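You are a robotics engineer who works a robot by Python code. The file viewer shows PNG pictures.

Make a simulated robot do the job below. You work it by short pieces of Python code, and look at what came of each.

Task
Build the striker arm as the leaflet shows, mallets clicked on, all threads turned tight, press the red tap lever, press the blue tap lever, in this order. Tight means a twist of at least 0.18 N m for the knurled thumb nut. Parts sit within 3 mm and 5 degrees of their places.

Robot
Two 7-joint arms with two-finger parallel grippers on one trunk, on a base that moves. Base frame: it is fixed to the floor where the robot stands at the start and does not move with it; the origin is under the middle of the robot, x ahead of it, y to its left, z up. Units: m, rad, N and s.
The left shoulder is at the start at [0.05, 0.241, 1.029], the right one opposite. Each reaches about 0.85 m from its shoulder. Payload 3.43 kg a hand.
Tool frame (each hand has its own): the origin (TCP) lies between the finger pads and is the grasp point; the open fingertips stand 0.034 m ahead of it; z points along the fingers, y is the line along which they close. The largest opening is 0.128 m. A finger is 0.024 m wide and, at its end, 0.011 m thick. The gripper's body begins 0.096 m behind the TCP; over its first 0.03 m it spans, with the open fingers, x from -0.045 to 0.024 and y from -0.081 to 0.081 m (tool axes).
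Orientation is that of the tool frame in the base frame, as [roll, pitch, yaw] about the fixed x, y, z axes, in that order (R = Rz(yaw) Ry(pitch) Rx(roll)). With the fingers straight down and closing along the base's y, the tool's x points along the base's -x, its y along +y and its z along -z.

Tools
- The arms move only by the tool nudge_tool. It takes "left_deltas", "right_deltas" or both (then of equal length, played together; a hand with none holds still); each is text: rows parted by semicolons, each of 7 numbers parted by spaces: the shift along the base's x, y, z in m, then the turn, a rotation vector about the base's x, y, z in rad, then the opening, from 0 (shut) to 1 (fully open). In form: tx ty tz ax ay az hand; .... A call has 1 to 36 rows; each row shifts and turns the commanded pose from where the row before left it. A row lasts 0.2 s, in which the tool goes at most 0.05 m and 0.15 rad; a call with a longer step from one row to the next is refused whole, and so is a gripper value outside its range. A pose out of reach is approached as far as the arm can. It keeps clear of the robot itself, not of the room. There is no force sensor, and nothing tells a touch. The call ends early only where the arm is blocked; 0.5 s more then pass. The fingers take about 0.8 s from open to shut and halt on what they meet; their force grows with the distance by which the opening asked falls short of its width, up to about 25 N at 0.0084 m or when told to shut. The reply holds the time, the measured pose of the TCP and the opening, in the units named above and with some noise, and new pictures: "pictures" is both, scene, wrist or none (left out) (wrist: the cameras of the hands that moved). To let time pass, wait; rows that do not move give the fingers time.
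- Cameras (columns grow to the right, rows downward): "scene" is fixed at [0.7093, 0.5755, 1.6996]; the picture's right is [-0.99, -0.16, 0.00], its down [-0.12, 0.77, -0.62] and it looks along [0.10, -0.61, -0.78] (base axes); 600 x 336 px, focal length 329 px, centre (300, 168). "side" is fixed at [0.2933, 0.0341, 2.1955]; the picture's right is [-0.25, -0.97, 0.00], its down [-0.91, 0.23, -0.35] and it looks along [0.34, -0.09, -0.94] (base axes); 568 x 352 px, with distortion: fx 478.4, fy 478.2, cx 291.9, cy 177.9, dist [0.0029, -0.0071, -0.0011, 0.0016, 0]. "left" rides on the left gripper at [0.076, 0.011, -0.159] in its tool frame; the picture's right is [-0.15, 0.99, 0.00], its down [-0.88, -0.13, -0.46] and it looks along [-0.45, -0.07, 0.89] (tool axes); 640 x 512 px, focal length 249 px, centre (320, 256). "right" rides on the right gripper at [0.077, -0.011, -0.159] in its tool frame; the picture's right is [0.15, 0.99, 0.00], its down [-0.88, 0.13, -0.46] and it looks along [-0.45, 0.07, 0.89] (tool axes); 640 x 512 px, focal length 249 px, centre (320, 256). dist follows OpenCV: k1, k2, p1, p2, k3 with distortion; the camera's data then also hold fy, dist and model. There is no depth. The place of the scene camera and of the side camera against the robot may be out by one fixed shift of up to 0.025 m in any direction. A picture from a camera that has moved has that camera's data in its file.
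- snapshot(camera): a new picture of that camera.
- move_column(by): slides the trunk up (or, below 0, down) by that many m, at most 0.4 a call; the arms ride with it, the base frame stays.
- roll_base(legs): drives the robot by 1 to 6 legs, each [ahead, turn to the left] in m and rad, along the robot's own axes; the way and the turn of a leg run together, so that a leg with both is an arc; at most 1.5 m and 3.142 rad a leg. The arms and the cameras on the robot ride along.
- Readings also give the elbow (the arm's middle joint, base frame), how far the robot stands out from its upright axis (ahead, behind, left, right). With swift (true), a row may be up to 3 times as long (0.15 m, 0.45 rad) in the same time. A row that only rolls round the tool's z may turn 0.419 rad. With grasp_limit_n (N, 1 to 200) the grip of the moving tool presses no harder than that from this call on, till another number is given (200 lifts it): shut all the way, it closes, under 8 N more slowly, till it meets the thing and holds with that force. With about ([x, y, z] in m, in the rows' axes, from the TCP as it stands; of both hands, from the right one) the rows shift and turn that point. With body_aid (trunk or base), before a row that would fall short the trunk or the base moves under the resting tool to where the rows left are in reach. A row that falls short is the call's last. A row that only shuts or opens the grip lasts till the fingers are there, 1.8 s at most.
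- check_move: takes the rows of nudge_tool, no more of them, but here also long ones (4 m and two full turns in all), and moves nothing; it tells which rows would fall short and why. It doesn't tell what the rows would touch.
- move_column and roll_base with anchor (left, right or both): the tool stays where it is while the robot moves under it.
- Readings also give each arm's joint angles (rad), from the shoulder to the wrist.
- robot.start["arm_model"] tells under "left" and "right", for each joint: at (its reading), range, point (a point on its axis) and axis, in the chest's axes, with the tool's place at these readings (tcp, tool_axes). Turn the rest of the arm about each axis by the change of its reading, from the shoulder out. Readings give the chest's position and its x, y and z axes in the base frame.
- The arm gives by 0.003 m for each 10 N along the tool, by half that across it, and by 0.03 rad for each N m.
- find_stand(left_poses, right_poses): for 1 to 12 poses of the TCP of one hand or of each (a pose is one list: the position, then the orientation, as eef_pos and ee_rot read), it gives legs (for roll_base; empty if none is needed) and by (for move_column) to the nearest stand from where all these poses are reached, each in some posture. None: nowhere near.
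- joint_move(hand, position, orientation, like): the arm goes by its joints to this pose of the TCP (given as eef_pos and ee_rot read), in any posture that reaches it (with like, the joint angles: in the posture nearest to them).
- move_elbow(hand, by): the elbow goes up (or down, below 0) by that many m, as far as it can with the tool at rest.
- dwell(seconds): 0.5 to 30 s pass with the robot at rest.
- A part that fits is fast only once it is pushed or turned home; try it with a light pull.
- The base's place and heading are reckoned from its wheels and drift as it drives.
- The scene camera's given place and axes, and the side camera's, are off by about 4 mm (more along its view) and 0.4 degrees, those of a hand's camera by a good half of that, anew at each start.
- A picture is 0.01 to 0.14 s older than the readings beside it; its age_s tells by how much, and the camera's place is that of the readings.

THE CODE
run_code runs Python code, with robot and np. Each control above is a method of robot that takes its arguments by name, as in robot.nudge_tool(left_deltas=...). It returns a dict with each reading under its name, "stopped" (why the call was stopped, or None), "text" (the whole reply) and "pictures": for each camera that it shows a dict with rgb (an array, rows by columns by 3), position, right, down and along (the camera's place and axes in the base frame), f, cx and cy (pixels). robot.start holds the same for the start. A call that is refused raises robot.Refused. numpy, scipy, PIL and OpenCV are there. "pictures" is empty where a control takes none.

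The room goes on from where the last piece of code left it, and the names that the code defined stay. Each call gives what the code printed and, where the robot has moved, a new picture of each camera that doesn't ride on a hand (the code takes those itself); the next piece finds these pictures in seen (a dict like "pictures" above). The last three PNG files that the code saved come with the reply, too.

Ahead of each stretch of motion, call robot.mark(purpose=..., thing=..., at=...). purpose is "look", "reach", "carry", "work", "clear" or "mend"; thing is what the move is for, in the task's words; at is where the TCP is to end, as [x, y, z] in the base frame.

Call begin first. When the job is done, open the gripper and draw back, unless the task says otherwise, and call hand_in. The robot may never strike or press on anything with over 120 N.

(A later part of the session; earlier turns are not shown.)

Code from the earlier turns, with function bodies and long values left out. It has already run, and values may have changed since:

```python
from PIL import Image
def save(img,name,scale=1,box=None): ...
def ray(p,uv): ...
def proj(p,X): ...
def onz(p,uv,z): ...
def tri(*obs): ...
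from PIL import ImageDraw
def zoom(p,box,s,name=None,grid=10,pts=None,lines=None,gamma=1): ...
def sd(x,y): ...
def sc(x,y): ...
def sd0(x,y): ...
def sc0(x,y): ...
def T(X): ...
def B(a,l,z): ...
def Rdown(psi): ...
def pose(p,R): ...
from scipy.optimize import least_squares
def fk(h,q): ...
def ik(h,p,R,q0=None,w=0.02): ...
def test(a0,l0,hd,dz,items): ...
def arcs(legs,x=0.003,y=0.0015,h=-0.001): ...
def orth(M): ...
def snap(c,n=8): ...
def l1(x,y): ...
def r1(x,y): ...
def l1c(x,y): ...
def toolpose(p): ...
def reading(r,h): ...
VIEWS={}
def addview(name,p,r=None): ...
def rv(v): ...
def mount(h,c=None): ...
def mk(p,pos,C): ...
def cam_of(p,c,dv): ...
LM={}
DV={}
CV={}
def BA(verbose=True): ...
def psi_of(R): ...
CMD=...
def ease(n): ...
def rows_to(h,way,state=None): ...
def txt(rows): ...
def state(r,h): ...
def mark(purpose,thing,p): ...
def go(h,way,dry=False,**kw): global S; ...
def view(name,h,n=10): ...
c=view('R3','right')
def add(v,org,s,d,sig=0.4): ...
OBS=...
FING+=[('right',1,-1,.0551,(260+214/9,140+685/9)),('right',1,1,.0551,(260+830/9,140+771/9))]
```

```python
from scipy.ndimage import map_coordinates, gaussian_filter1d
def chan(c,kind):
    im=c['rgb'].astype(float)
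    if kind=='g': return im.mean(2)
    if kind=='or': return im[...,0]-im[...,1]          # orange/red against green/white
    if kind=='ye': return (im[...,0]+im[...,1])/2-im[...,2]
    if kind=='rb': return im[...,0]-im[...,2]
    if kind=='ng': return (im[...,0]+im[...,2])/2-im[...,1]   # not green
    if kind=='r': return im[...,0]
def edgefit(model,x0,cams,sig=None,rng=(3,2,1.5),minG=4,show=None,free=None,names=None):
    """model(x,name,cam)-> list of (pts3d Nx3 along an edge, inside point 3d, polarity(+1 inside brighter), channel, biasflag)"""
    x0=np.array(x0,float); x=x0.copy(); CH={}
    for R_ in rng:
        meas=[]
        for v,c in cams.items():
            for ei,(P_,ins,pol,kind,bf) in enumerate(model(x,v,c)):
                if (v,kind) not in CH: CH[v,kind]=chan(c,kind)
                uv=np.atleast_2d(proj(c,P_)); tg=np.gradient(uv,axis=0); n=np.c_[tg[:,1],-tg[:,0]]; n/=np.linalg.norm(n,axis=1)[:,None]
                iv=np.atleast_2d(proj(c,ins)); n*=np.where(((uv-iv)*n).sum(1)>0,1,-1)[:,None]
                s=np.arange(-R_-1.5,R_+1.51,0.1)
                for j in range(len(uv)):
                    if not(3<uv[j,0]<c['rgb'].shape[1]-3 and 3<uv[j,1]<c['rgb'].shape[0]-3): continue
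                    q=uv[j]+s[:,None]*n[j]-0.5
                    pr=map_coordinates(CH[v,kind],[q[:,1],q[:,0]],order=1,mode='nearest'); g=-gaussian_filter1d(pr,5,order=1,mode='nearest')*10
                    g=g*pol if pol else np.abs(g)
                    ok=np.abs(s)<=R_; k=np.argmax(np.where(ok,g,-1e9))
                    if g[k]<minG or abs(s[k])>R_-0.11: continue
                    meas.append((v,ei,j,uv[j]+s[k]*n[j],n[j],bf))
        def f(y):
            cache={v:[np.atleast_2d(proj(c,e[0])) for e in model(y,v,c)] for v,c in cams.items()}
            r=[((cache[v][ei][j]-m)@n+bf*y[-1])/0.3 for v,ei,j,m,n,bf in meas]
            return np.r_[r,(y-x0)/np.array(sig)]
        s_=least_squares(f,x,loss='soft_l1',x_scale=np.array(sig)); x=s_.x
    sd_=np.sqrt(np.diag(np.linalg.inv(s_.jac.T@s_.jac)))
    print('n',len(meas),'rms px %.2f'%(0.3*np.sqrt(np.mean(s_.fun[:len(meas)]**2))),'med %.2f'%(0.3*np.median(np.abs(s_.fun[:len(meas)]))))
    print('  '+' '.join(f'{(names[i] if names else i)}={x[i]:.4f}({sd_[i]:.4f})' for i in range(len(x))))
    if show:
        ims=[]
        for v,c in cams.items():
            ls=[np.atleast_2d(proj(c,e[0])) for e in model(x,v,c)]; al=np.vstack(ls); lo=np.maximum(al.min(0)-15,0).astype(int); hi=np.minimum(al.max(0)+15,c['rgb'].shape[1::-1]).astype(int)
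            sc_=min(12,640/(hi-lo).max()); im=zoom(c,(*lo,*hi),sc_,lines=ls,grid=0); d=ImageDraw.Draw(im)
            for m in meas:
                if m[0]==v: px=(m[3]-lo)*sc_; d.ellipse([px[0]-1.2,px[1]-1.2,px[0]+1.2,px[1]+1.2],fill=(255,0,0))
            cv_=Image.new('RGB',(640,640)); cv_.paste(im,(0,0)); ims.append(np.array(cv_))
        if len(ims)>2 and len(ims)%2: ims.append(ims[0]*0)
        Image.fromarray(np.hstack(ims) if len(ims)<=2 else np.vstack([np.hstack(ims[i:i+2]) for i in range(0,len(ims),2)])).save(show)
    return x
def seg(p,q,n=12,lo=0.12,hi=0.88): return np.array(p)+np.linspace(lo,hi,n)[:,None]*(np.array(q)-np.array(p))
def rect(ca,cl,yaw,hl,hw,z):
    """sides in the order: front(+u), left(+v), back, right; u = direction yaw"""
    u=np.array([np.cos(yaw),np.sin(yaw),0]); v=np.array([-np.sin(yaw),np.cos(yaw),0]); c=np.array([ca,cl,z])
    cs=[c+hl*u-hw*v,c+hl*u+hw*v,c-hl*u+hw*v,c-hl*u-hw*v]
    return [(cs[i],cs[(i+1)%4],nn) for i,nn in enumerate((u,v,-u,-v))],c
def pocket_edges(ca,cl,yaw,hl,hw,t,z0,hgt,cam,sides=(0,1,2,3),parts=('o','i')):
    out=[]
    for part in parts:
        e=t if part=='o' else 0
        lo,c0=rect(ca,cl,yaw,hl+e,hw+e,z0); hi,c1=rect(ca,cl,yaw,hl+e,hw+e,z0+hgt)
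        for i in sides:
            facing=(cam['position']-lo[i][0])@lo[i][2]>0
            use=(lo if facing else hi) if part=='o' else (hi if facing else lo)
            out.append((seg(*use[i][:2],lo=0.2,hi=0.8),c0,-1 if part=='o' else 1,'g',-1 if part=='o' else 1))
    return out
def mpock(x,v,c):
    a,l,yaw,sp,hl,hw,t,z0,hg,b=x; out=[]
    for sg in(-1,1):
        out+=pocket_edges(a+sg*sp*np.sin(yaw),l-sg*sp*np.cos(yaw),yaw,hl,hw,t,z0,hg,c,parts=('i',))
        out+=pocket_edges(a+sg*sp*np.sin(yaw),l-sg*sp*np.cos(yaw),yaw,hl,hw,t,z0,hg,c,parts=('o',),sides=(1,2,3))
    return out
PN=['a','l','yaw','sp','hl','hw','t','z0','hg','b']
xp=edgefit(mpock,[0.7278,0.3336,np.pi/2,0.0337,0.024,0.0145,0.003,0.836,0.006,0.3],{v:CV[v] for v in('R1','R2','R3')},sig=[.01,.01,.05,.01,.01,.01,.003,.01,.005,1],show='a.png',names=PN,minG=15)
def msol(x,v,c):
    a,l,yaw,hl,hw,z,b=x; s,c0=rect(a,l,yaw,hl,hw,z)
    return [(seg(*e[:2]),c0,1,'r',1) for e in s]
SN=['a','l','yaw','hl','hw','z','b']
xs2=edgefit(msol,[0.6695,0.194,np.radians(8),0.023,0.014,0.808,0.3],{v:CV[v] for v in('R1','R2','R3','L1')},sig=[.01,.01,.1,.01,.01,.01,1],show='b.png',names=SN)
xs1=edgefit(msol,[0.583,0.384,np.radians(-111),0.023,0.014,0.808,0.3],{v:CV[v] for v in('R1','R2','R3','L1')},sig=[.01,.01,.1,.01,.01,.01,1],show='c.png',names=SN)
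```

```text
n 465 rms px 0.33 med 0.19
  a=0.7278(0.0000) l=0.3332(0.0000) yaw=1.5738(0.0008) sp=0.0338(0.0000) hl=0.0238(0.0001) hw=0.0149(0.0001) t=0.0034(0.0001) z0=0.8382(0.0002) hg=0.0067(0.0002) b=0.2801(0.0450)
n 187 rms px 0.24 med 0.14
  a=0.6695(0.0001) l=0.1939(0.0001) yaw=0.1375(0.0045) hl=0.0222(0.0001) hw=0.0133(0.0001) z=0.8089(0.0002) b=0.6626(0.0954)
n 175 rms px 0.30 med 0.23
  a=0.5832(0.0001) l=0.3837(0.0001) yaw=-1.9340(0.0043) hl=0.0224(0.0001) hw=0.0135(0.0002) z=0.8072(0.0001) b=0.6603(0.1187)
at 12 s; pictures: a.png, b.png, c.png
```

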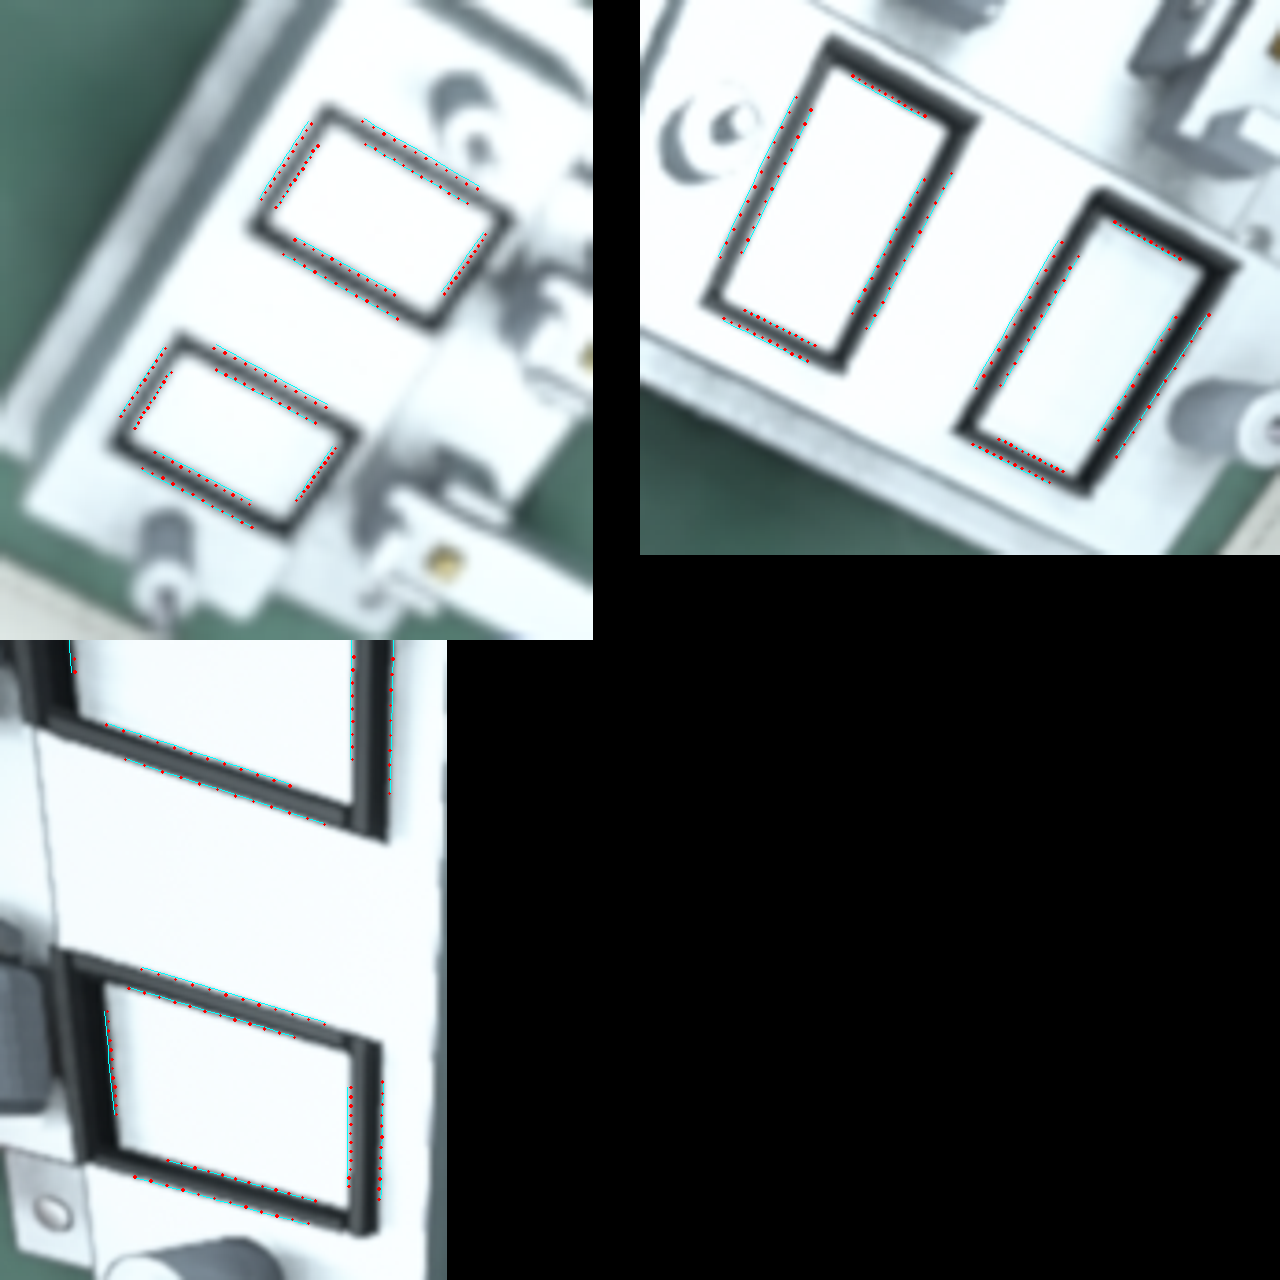

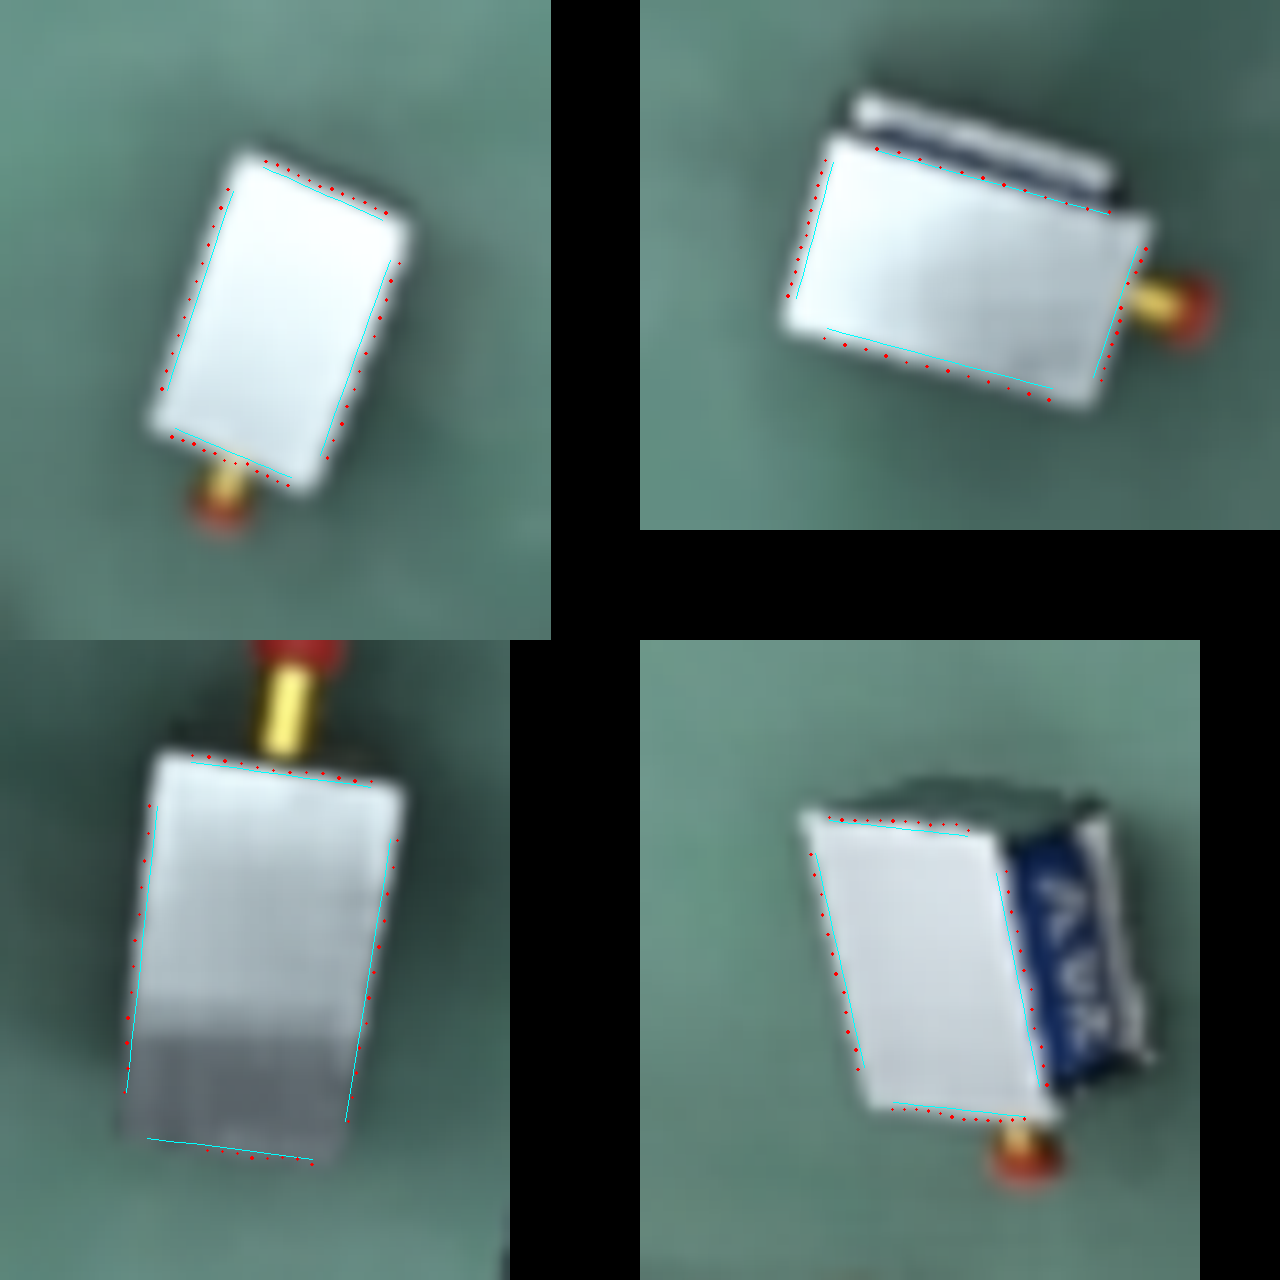

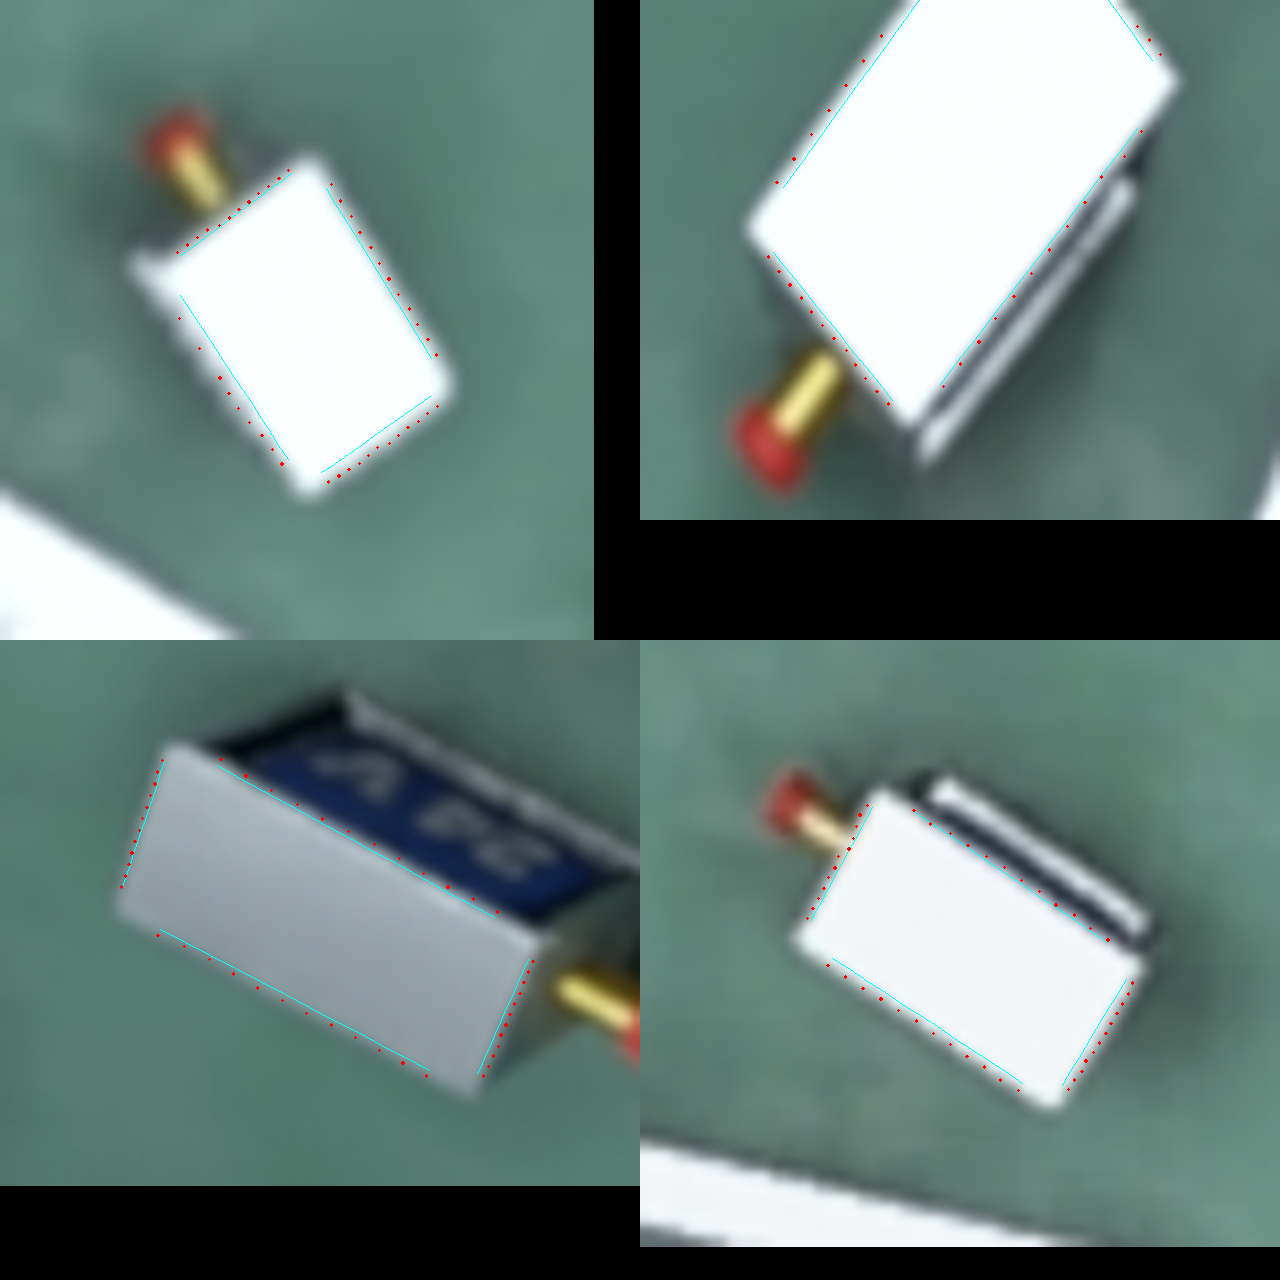

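```python
mark('reach','solenoid',[0.6494,0.1904,0.8255])
go('right',[dict(p=[0.6494,0.1904,0.8255],psi=-172.1,g=0.042,v=0.025),dict(g=0.0,n=1)])
c=view('R4','right')
zoom(c,(240,130,400,290),7,'a.png')
```

```text
right t=14.2 pos [0.6474 0.1893 0.8268] err [-0.002  -0.0011  0.0013] psi -172.32 cmd -172.10 tilt [-0.0016 -0.0028] gap 0.0001 q [1.92, 0.857, -2.14, 2.288, -1.592, 1.197, 1.628] stopped None
R4 cam-derived tool [0.6467 0.1911 0.8265] psi -172.23
at 14 s; pictures: scene, side, a.png
```

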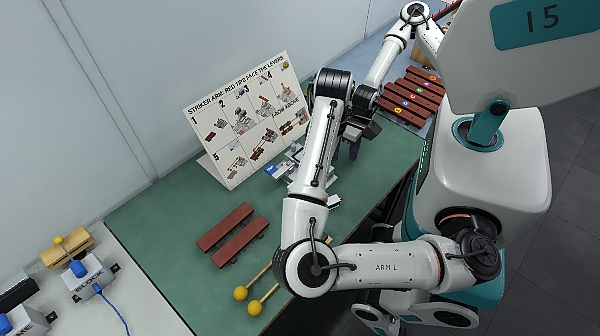

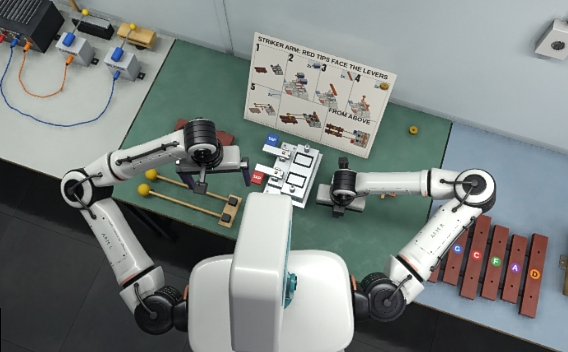

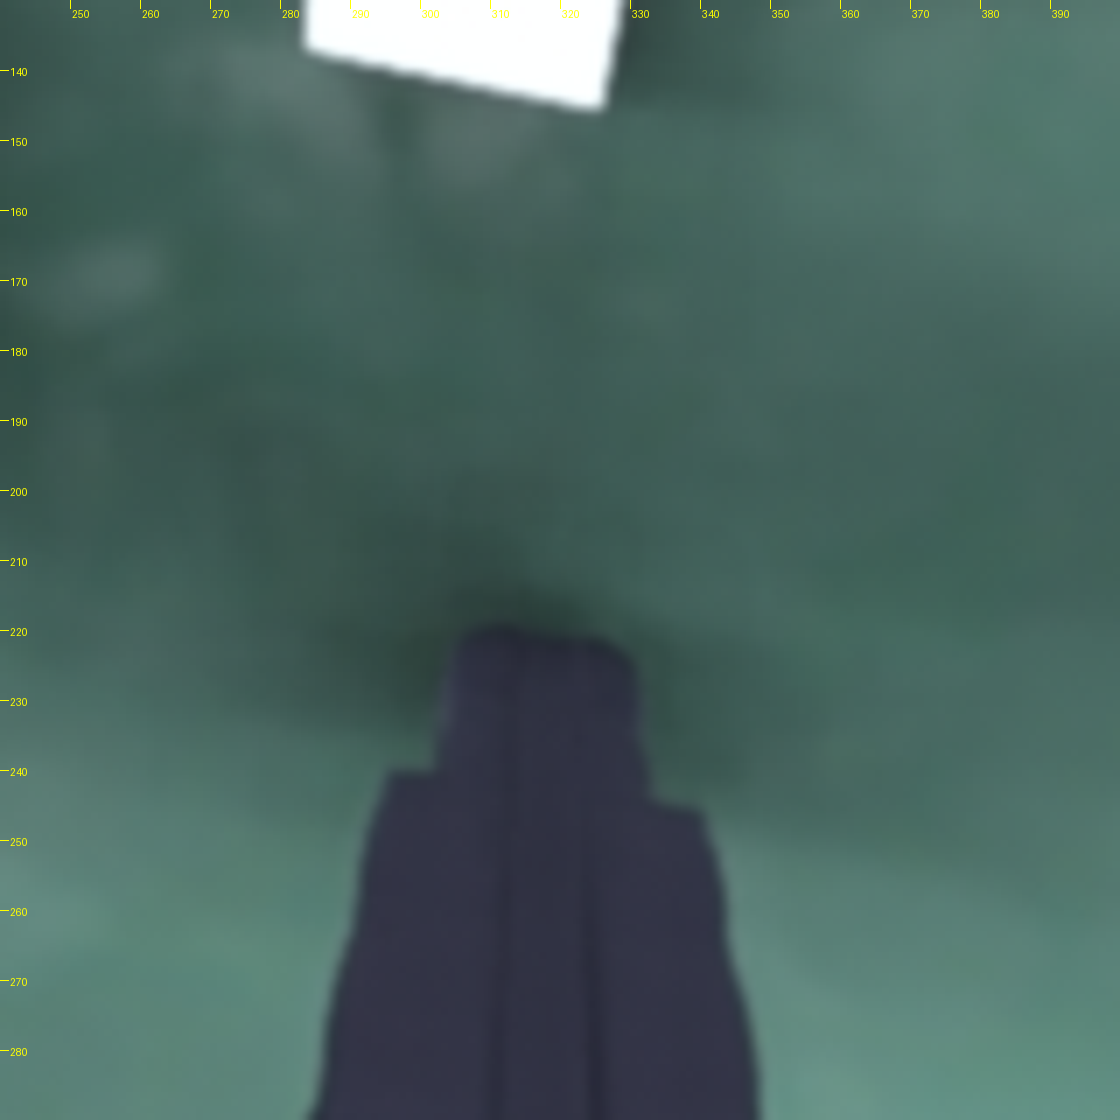

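```python
zoom(c,(0,0,640,400),2,'a.png',grid=40,pts=proj(c,list(LM.values())))
zoom(c,(240,30,400,170),7,'b.png')
print(onz(c,(283.3,137),0.809),onz(c,(326,145.5),0.809))
```

```text
[0.7116 0.2301 0.809 ] [0.7144 0.2025 0.809 ]
at 14 s; pictures: a.png, b.png
```

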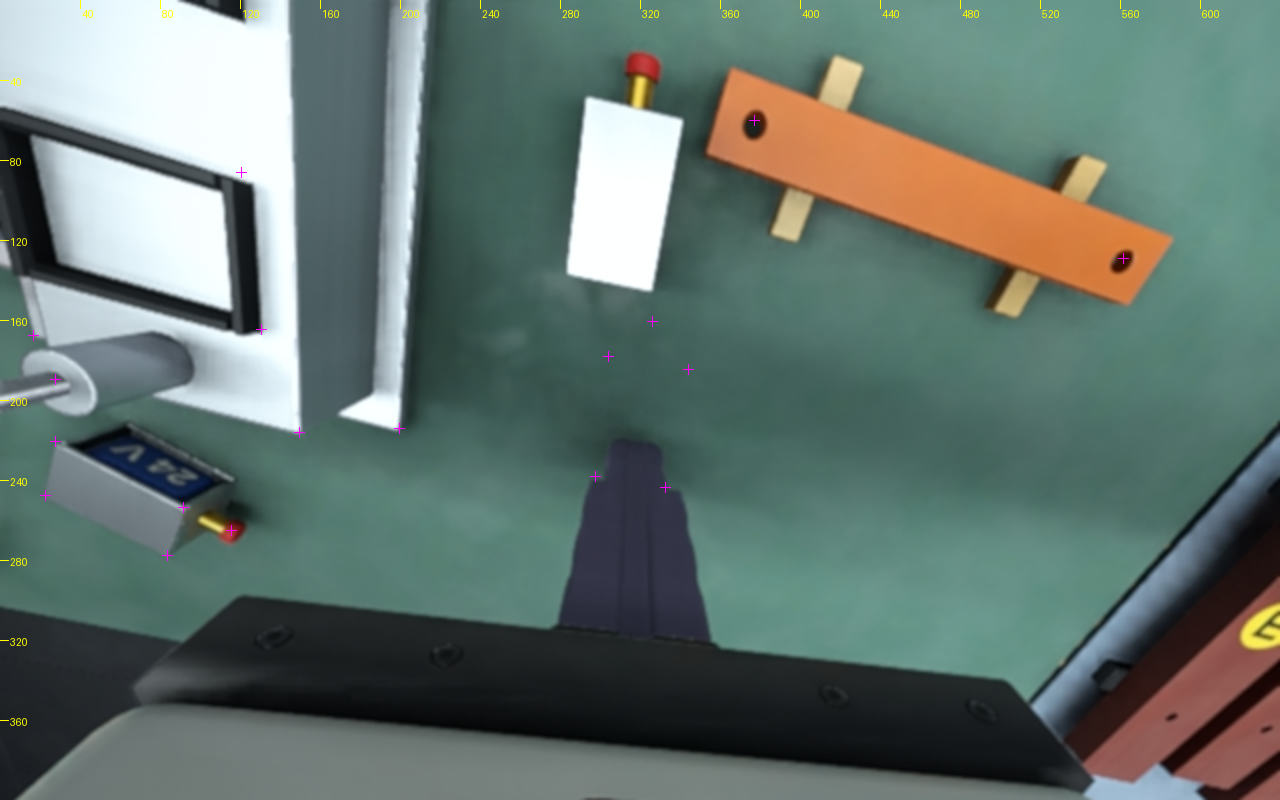

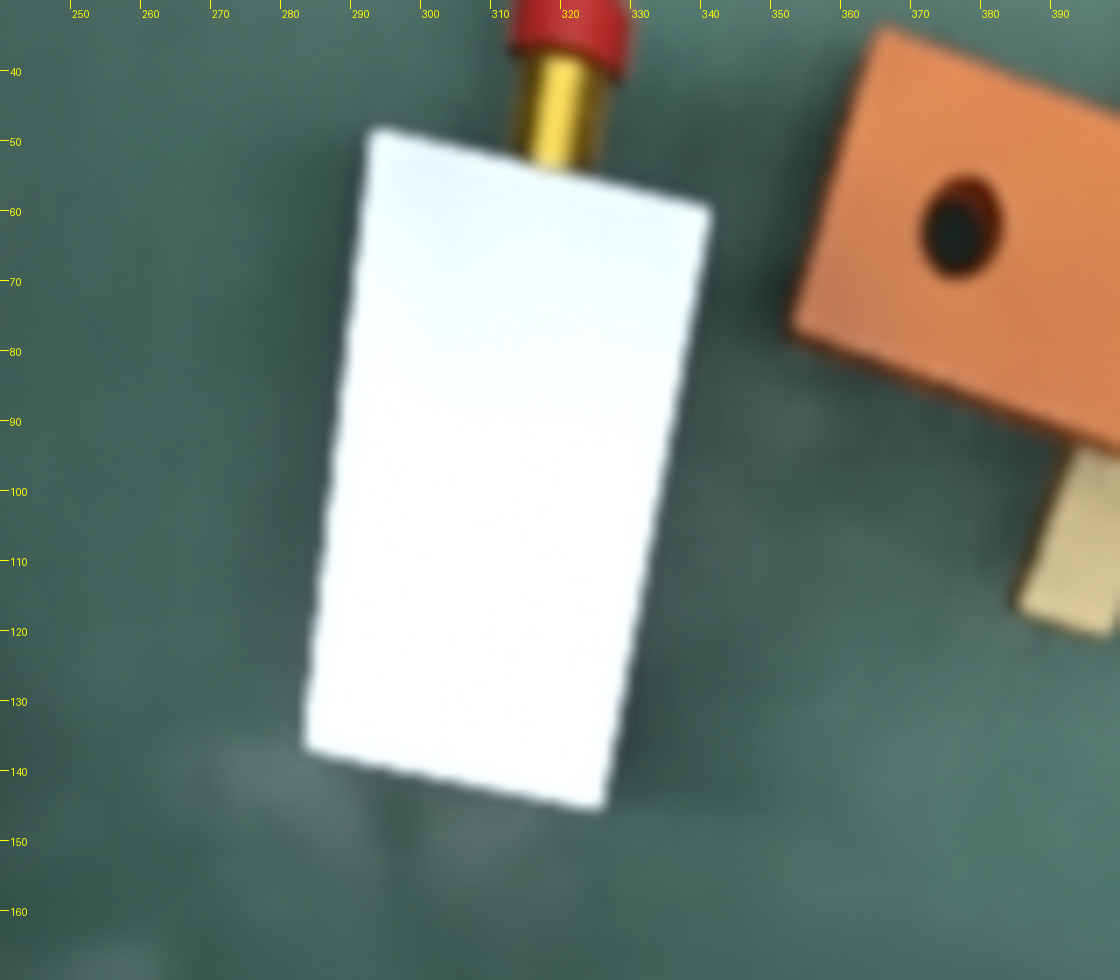

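```python
add('R4',(240,30),7,dict(barh1=(962,228)),0.3)
add('R4',(0,0),2,dict(barh2=(1122,261),blk_c=(300,433),plate_c2=(401,430),postN=(59,381),s1tip=(233,531),s1_c=(61,441),s1_b=(46,497),s1_a=(168,555),s1_d=(188,508)),0.6)
BA(False); print(VIEWS['R4']['tt']+DV['R4'][:3]-VIEWS['R4']['cmd']['p'])
c=CV['R4']
p0=(onz(c,(283.3,137),0.809)+onz(c,(341.5,59.5),0.809))/2; print(p0)
xs2=edgefit(msol,[p0[0],p0[1],np.radians(6),0.023,0.014,0.809,0.3],{'R4':c},sig=[.01,.01,.1,.01,.01,.0003,.1],show='b.png',names=SN)
def circ(ca,cl,z,r,a0=0,a1=360,n=24):
    t=np.radians(np.linspace(a0,a1,n)); return np.c_[ca+r*np.cos(t),cl+r*np.sin(t),np.full(n,z)]
ims=[]
for v in('R4','R3'):
    cc=CV[v]; u=proj(cc,LM['postN']).astype(int)
    ls=[proj(cc,circ(*LM['postN'][:2],z,r)) for z,r in((LM['postN'][2],0.008),(0.838,0.008),(LM['studN'][2],0.0025))]
    ims.append(np.array(zoom(cc,(u[0]-30,u[1]-40,u[0]+80,u[1]+30),10,lines=ls)))
Image.fromarray(np.vstack(ims)).save('a.png'); print(LM['postN'],LM['studN'])
```

```text
cal [-0.0006  0.0018  0.0041 -0.0034  0.0004 -0.0041] [0.0004 0.0007 0.0012 0.0027 0.0018 0.0017] 
    [ 0.0014 -0.0005 -0.0003 -0.0012  0.0051  0.0038] [0.0004 0.0006 0.0012 0.0018 0.0016 0.0016] 
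shift [ 0.0042 -0.0048 -0.015   0.0014] finger [ 0.0005 -0.0001 -0.0006] cost 33.60361088252415 192
[-0.002   0.0001  0.0014]
[0.736  0.2188 0.809 ]
n 48 rms px 0.15 med 0.03
  a=0.7360(0.0000) l=0.2188(0.0000) yaw=0.0942(0.0028) hl=0.0227(0.0001) hw=0.0138(0.0001) z=0.8090(0.0003) b=0.2989(0.0999)
[0.6603 0.3337 0.8663] [0.6602 0.3333 0.8852]
at 14 s; pictures: b.png, a.png
```

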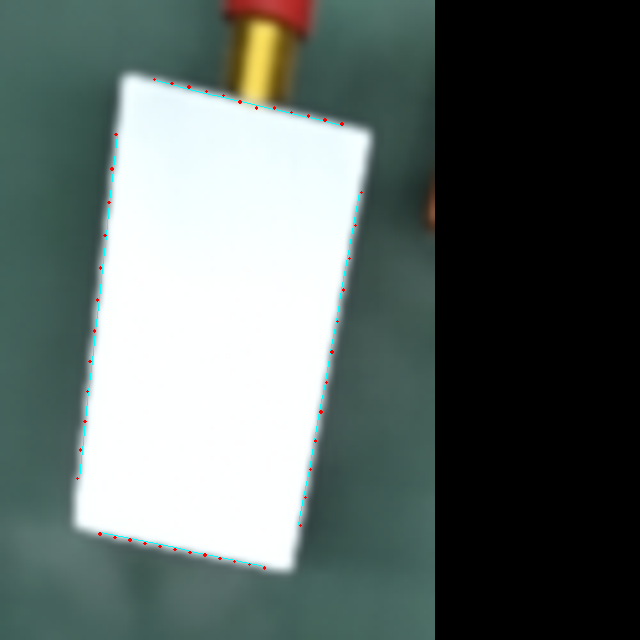

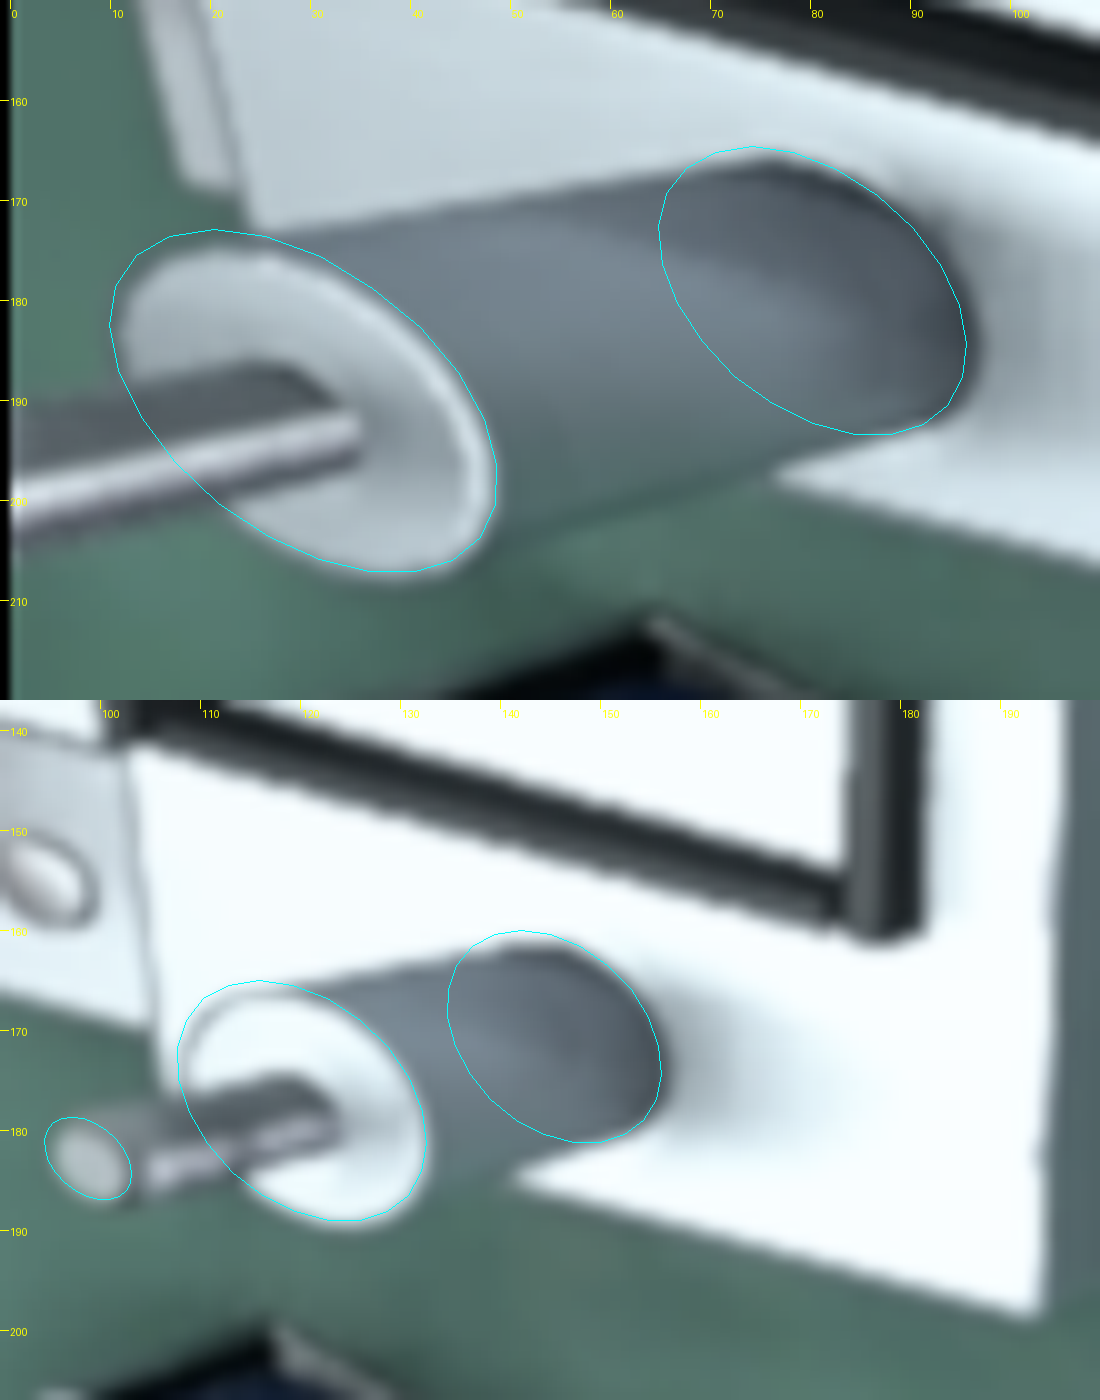

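```python
u=np.array([np.cos(xs2[2]),np.sin(xs2[2]),0]); cs=np.array([xs2[0],xs2[1],0.8245])
gp=cs-0.0145*u
mark('mend','solenoid',gp)
go('right',[dict(p=cs-0.045*u,psi=np.degrees(xs2[2])-180,g=0.040,n=5,gnow=True),dict(p=gp,n=3)])
c=view('R5','right')
zoom(c,(240,130,400,290),7,'a.png')
def intool(v,X):
    p=VIEWS[v]; dv=DV.get(v,np.zeros(6)); return (np.array(X)-p['tt']-dv[:3])@(rv(dv[3:])@p['tR'])
def fitsol(v,x0,show='b.png',zs=.0003):
    x=edgefit(msol,x0,{v:CV[v]},sig=[.01,.01,.1,.0001,.0001,zs,.2],show=show,names=SN,rng=(5,2,1.5))
    print('in tool',intool(v,[x[0],x[1],x[5]]),'yaw rel',(np.degrees(x[2])-psi_of(VIEWS[v]['tR']))%360-180); return x
x=fitsol('R5',xs2,zs=.002)
```

```text
right t=16.3 pos [0.7202 0.2178 0.8259] err [-0.0013  0.0004  0.0014] psi -174.49 cmd -174.60 tilt [-0.0058 -0.0022] gap 0.0397 q [1.894, 0.763, -2.114, 1.988, -1.471, 1.196, 1.442] stopped None
R5 cam-derived tool [0.722  0.2191 0.8256] psi -174.50
n 37 rms px 0.21 med 0.09
  a=0.7361(0.0013) l=0.2182(0.0004) yaw=0.0920(0.0055) hl=0.0223(0.0004) hw=0.0141(0.0003) z=0.8050(0.0037) b=0.2820(0.1967)
in tool [0.015  0.0016 0.0206] yaw rel -0.2308834766399741
at 16 s; pictures: scene, side, a.png, b.png
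```

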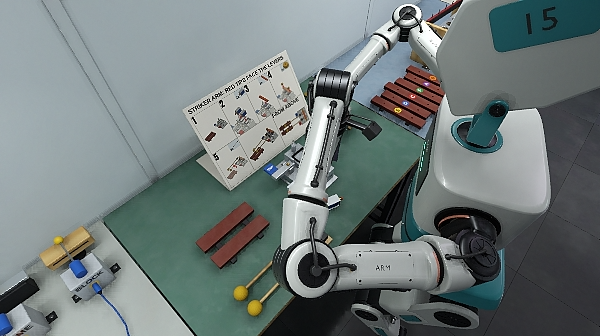

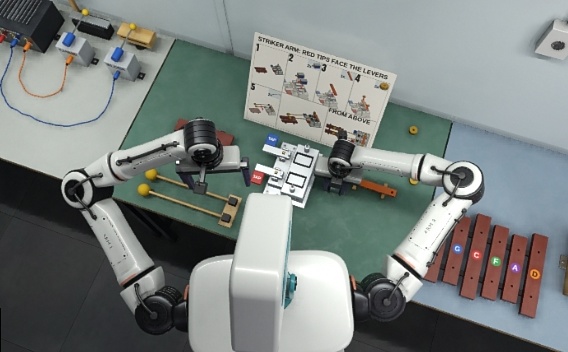

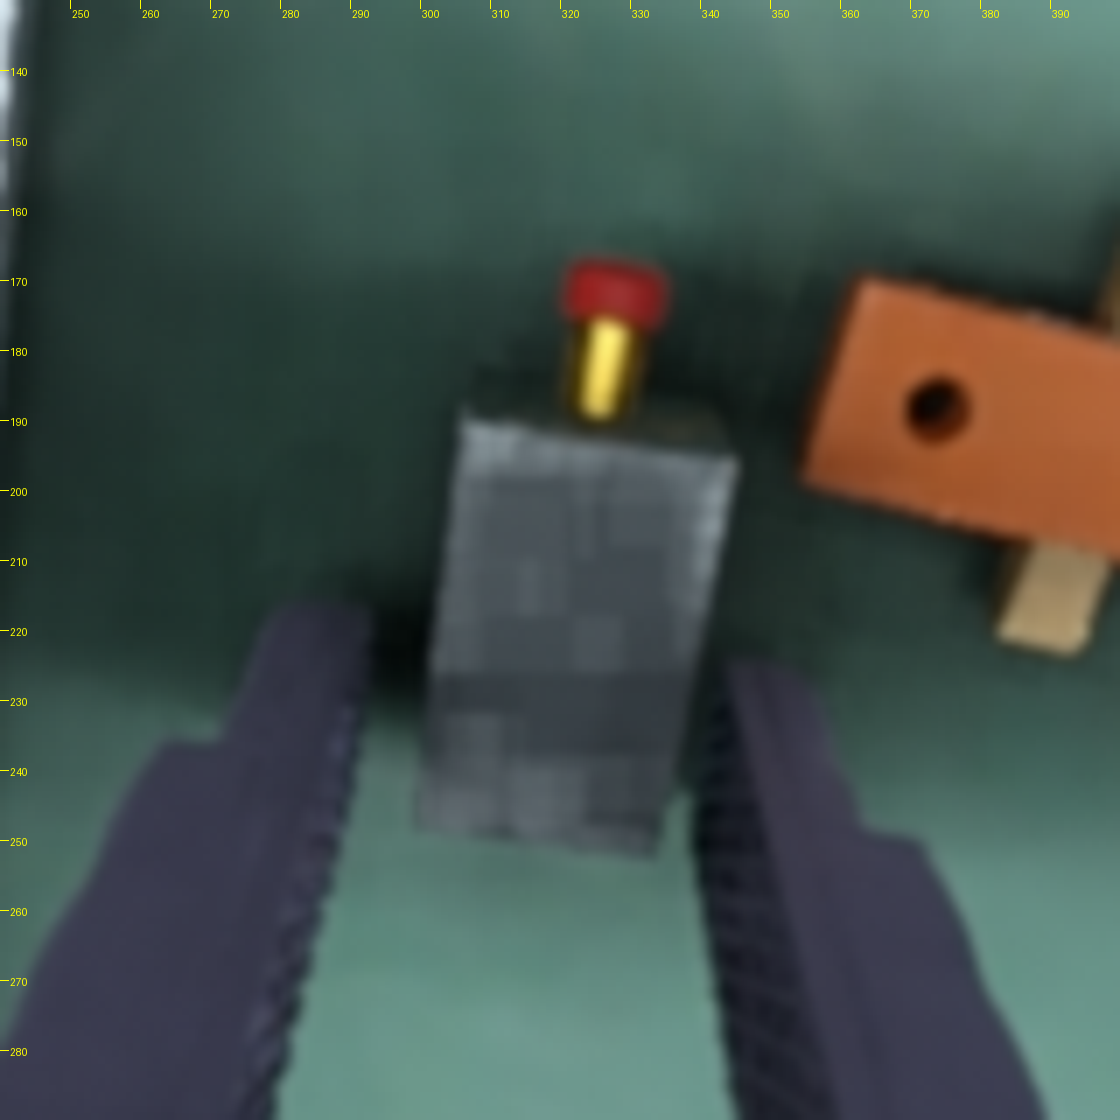

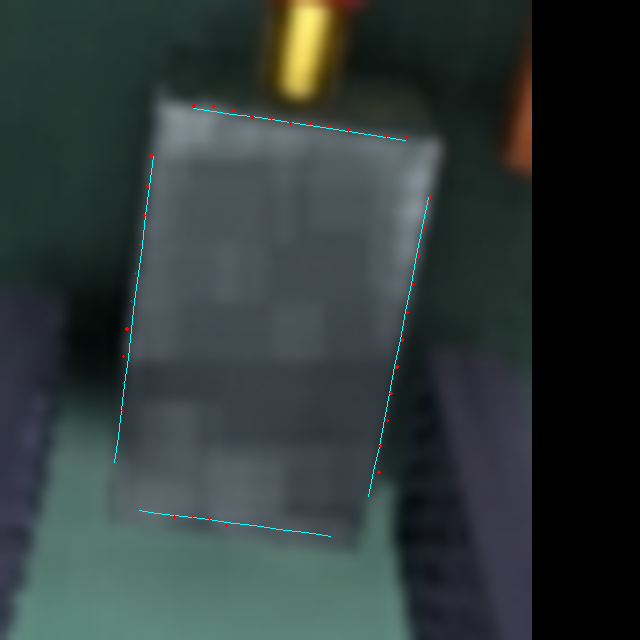

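```python
go('right',[dict(g=0.0228,n=1)])
c=view('R6','right')
zoom(c,(240,130,400,290),7,'a.png')
```

```text
right t=17.1 pos [0.7202 0.2177 0.8262] err [-0.0013  0.0003  0.0017] psi -174.49 cmd -174.60 tilt [-0.0058 -0.0022] gap 0.0279 q [1.894, 0.763, -2.114, 1.988, -1.473, 1.196, 1.442] stopped None
R6 cam-derived tool [0.7219 0.2189 0.8258] psi -174.53
at 17 s; pictures: scene, side, a.png
```

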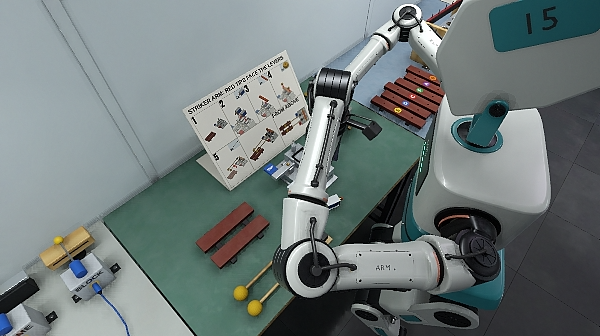

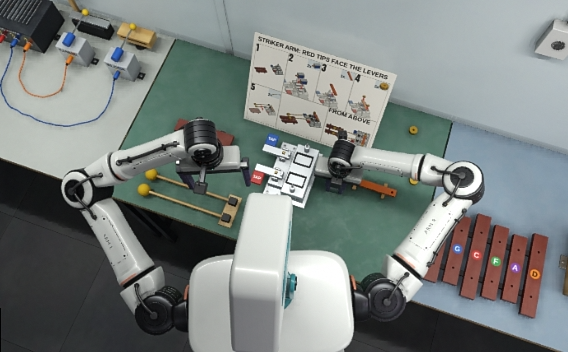

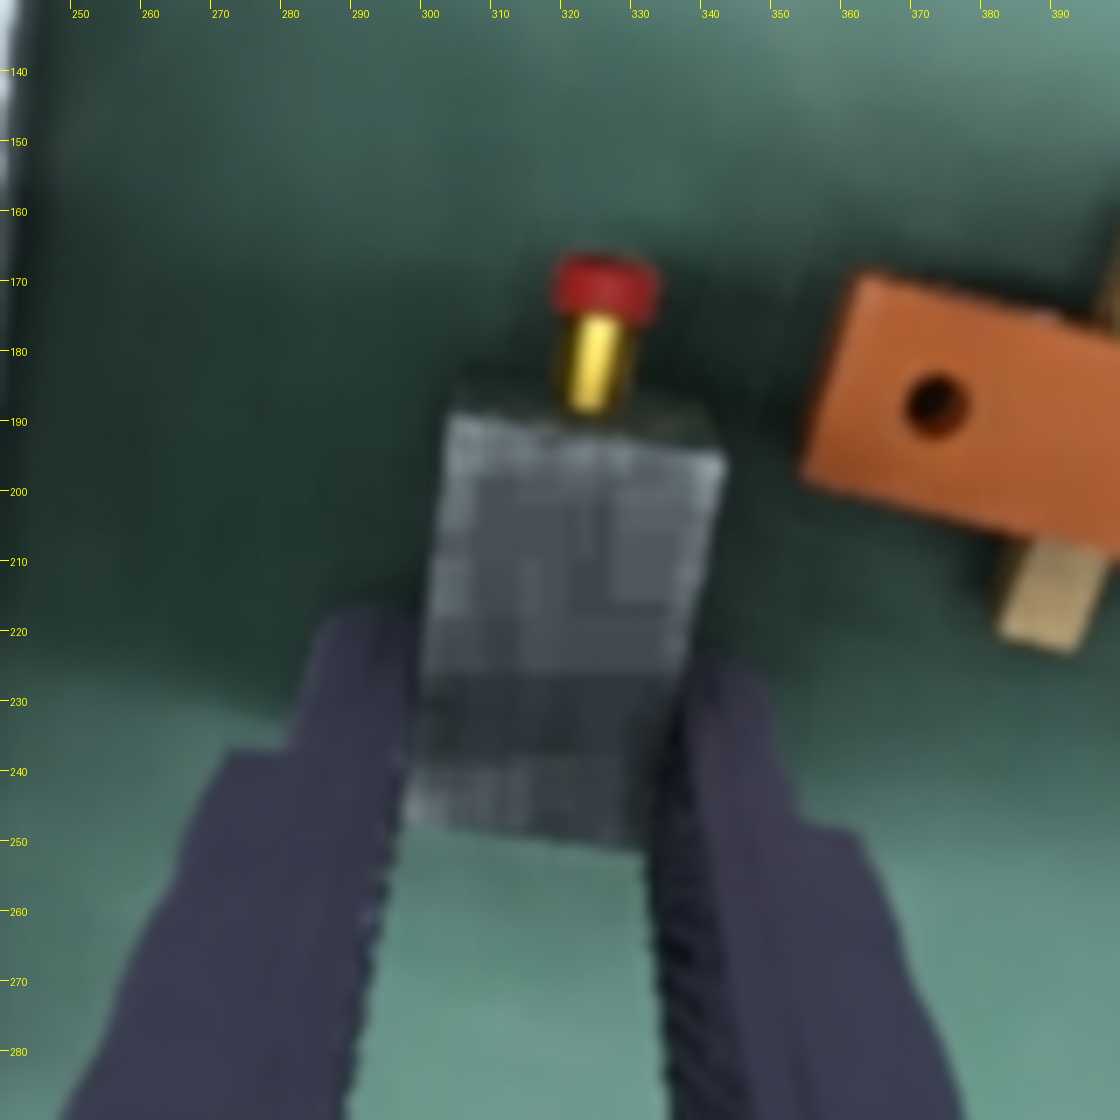

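```python
from scipy.interpolate import PchipInterpolator
def arc(h,pts,v=0.035,w=0.14,g=None,gspan=(0,1),state=None):
    """smooth path through pts [(a,l,z,psi)...] -> one-row waypoints"""
    c=state or CMD[h]; Q=np.array([list(c['p'])+[c['psi']]]+[list(p) for p in pts],float)
    def cost(Q): d=np.diff(Q,axis=0); return np.maximum(np.linalg.norm(d[:,:3],axis=1)/v,np.abs(np.radians(d[:,3]))/w)
    s=np.r_[0,np.cumsum(cost(Q))]; D=PchipInterpolator(s,Q)(np.linspace(0,s[-1],400)); s2=np.r_[0,np.cumsum(cost(D))]
    n=int(np.ceil(s2[-1]))+1; e=ease(n)[1:]; out=[]; g0=c['g']*0.128
    for f in e:
        q=[np.interp(f*s2[-1],s2,D[:,k]) for k in range(4)]; d=dict(p=q[:3],psi=q[3],n=1)
        if g is not None: d['g']=g0+(g-g0)*float(np.clip((f-gspan[0])/(gspan[1]-gspan[0]),0,1))
        out.append(d)
    return out
def msol2(x,v,c):
    a,l,yaw,hl,hw,z,b=x; s,c0=rect(a,l,yaw,hl,hw,z)
    return [(seg(*e[:2]),c0,0,'g',1) for e in s]
x=edgefit(msol2,[0.7365,0.2195,0.094,0.0227,0.0138,0.809,0.2],{'R6':CV['R6']},sig=[.01,.01,.1,.00005,.00005,.0002,.1],names=SN,rng=(3,2,1.5),minG=3)
inh=intool('R6',[x[0],x[1],x[5]]); print('in tool',inh,(np.degrees(x[2])-psi_of(VIEWS['R6']['tR']))%360-180)
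mark('carry','solenoid',[0.7616,0.3176,0.882])
go('right',arc('right',[(0.724,0.222,0.875,-166),(0.750,0.285,0.925,-108),(0.7616,0.3176,0.906,-89.8)]))
c=view('R7','right')
zoom(c,(0,0,640,400),2,'a.png',grid=40,pts=proj(c,list(LM.values())))
zoom(c,(220,110,420,300),6,'b.png')
```

```text
n 44 rms px 0.28 med 0.16
  a=0.7369(0.0001) l=0.2198(0.0001) yaw=0.0788(0.0052) hl=0.0227(0.0000) hw=0.0138(0.0000) z=0.8090(0.0002) b=0.1337(0.0681)
in tool [ 0.016  -0.      0.0169] -0.974144412947453
right t=20.2 pos [0.7589 0.3169 0.9086] err [-0.0027 -0.0007  0.0026] psi -89.87 cmd -89.80 tilt [0.0086 0.    ] gap 0.0279 q [1.857, 0.496, -1.845, 1.62, -1.33, 1.428, -0.106] stopped None
R7 cam-derived tool [0.7597 0.3177 0.9084] psi -89.99
at 20 s; pictures: scene, side, a.png, b.png
```

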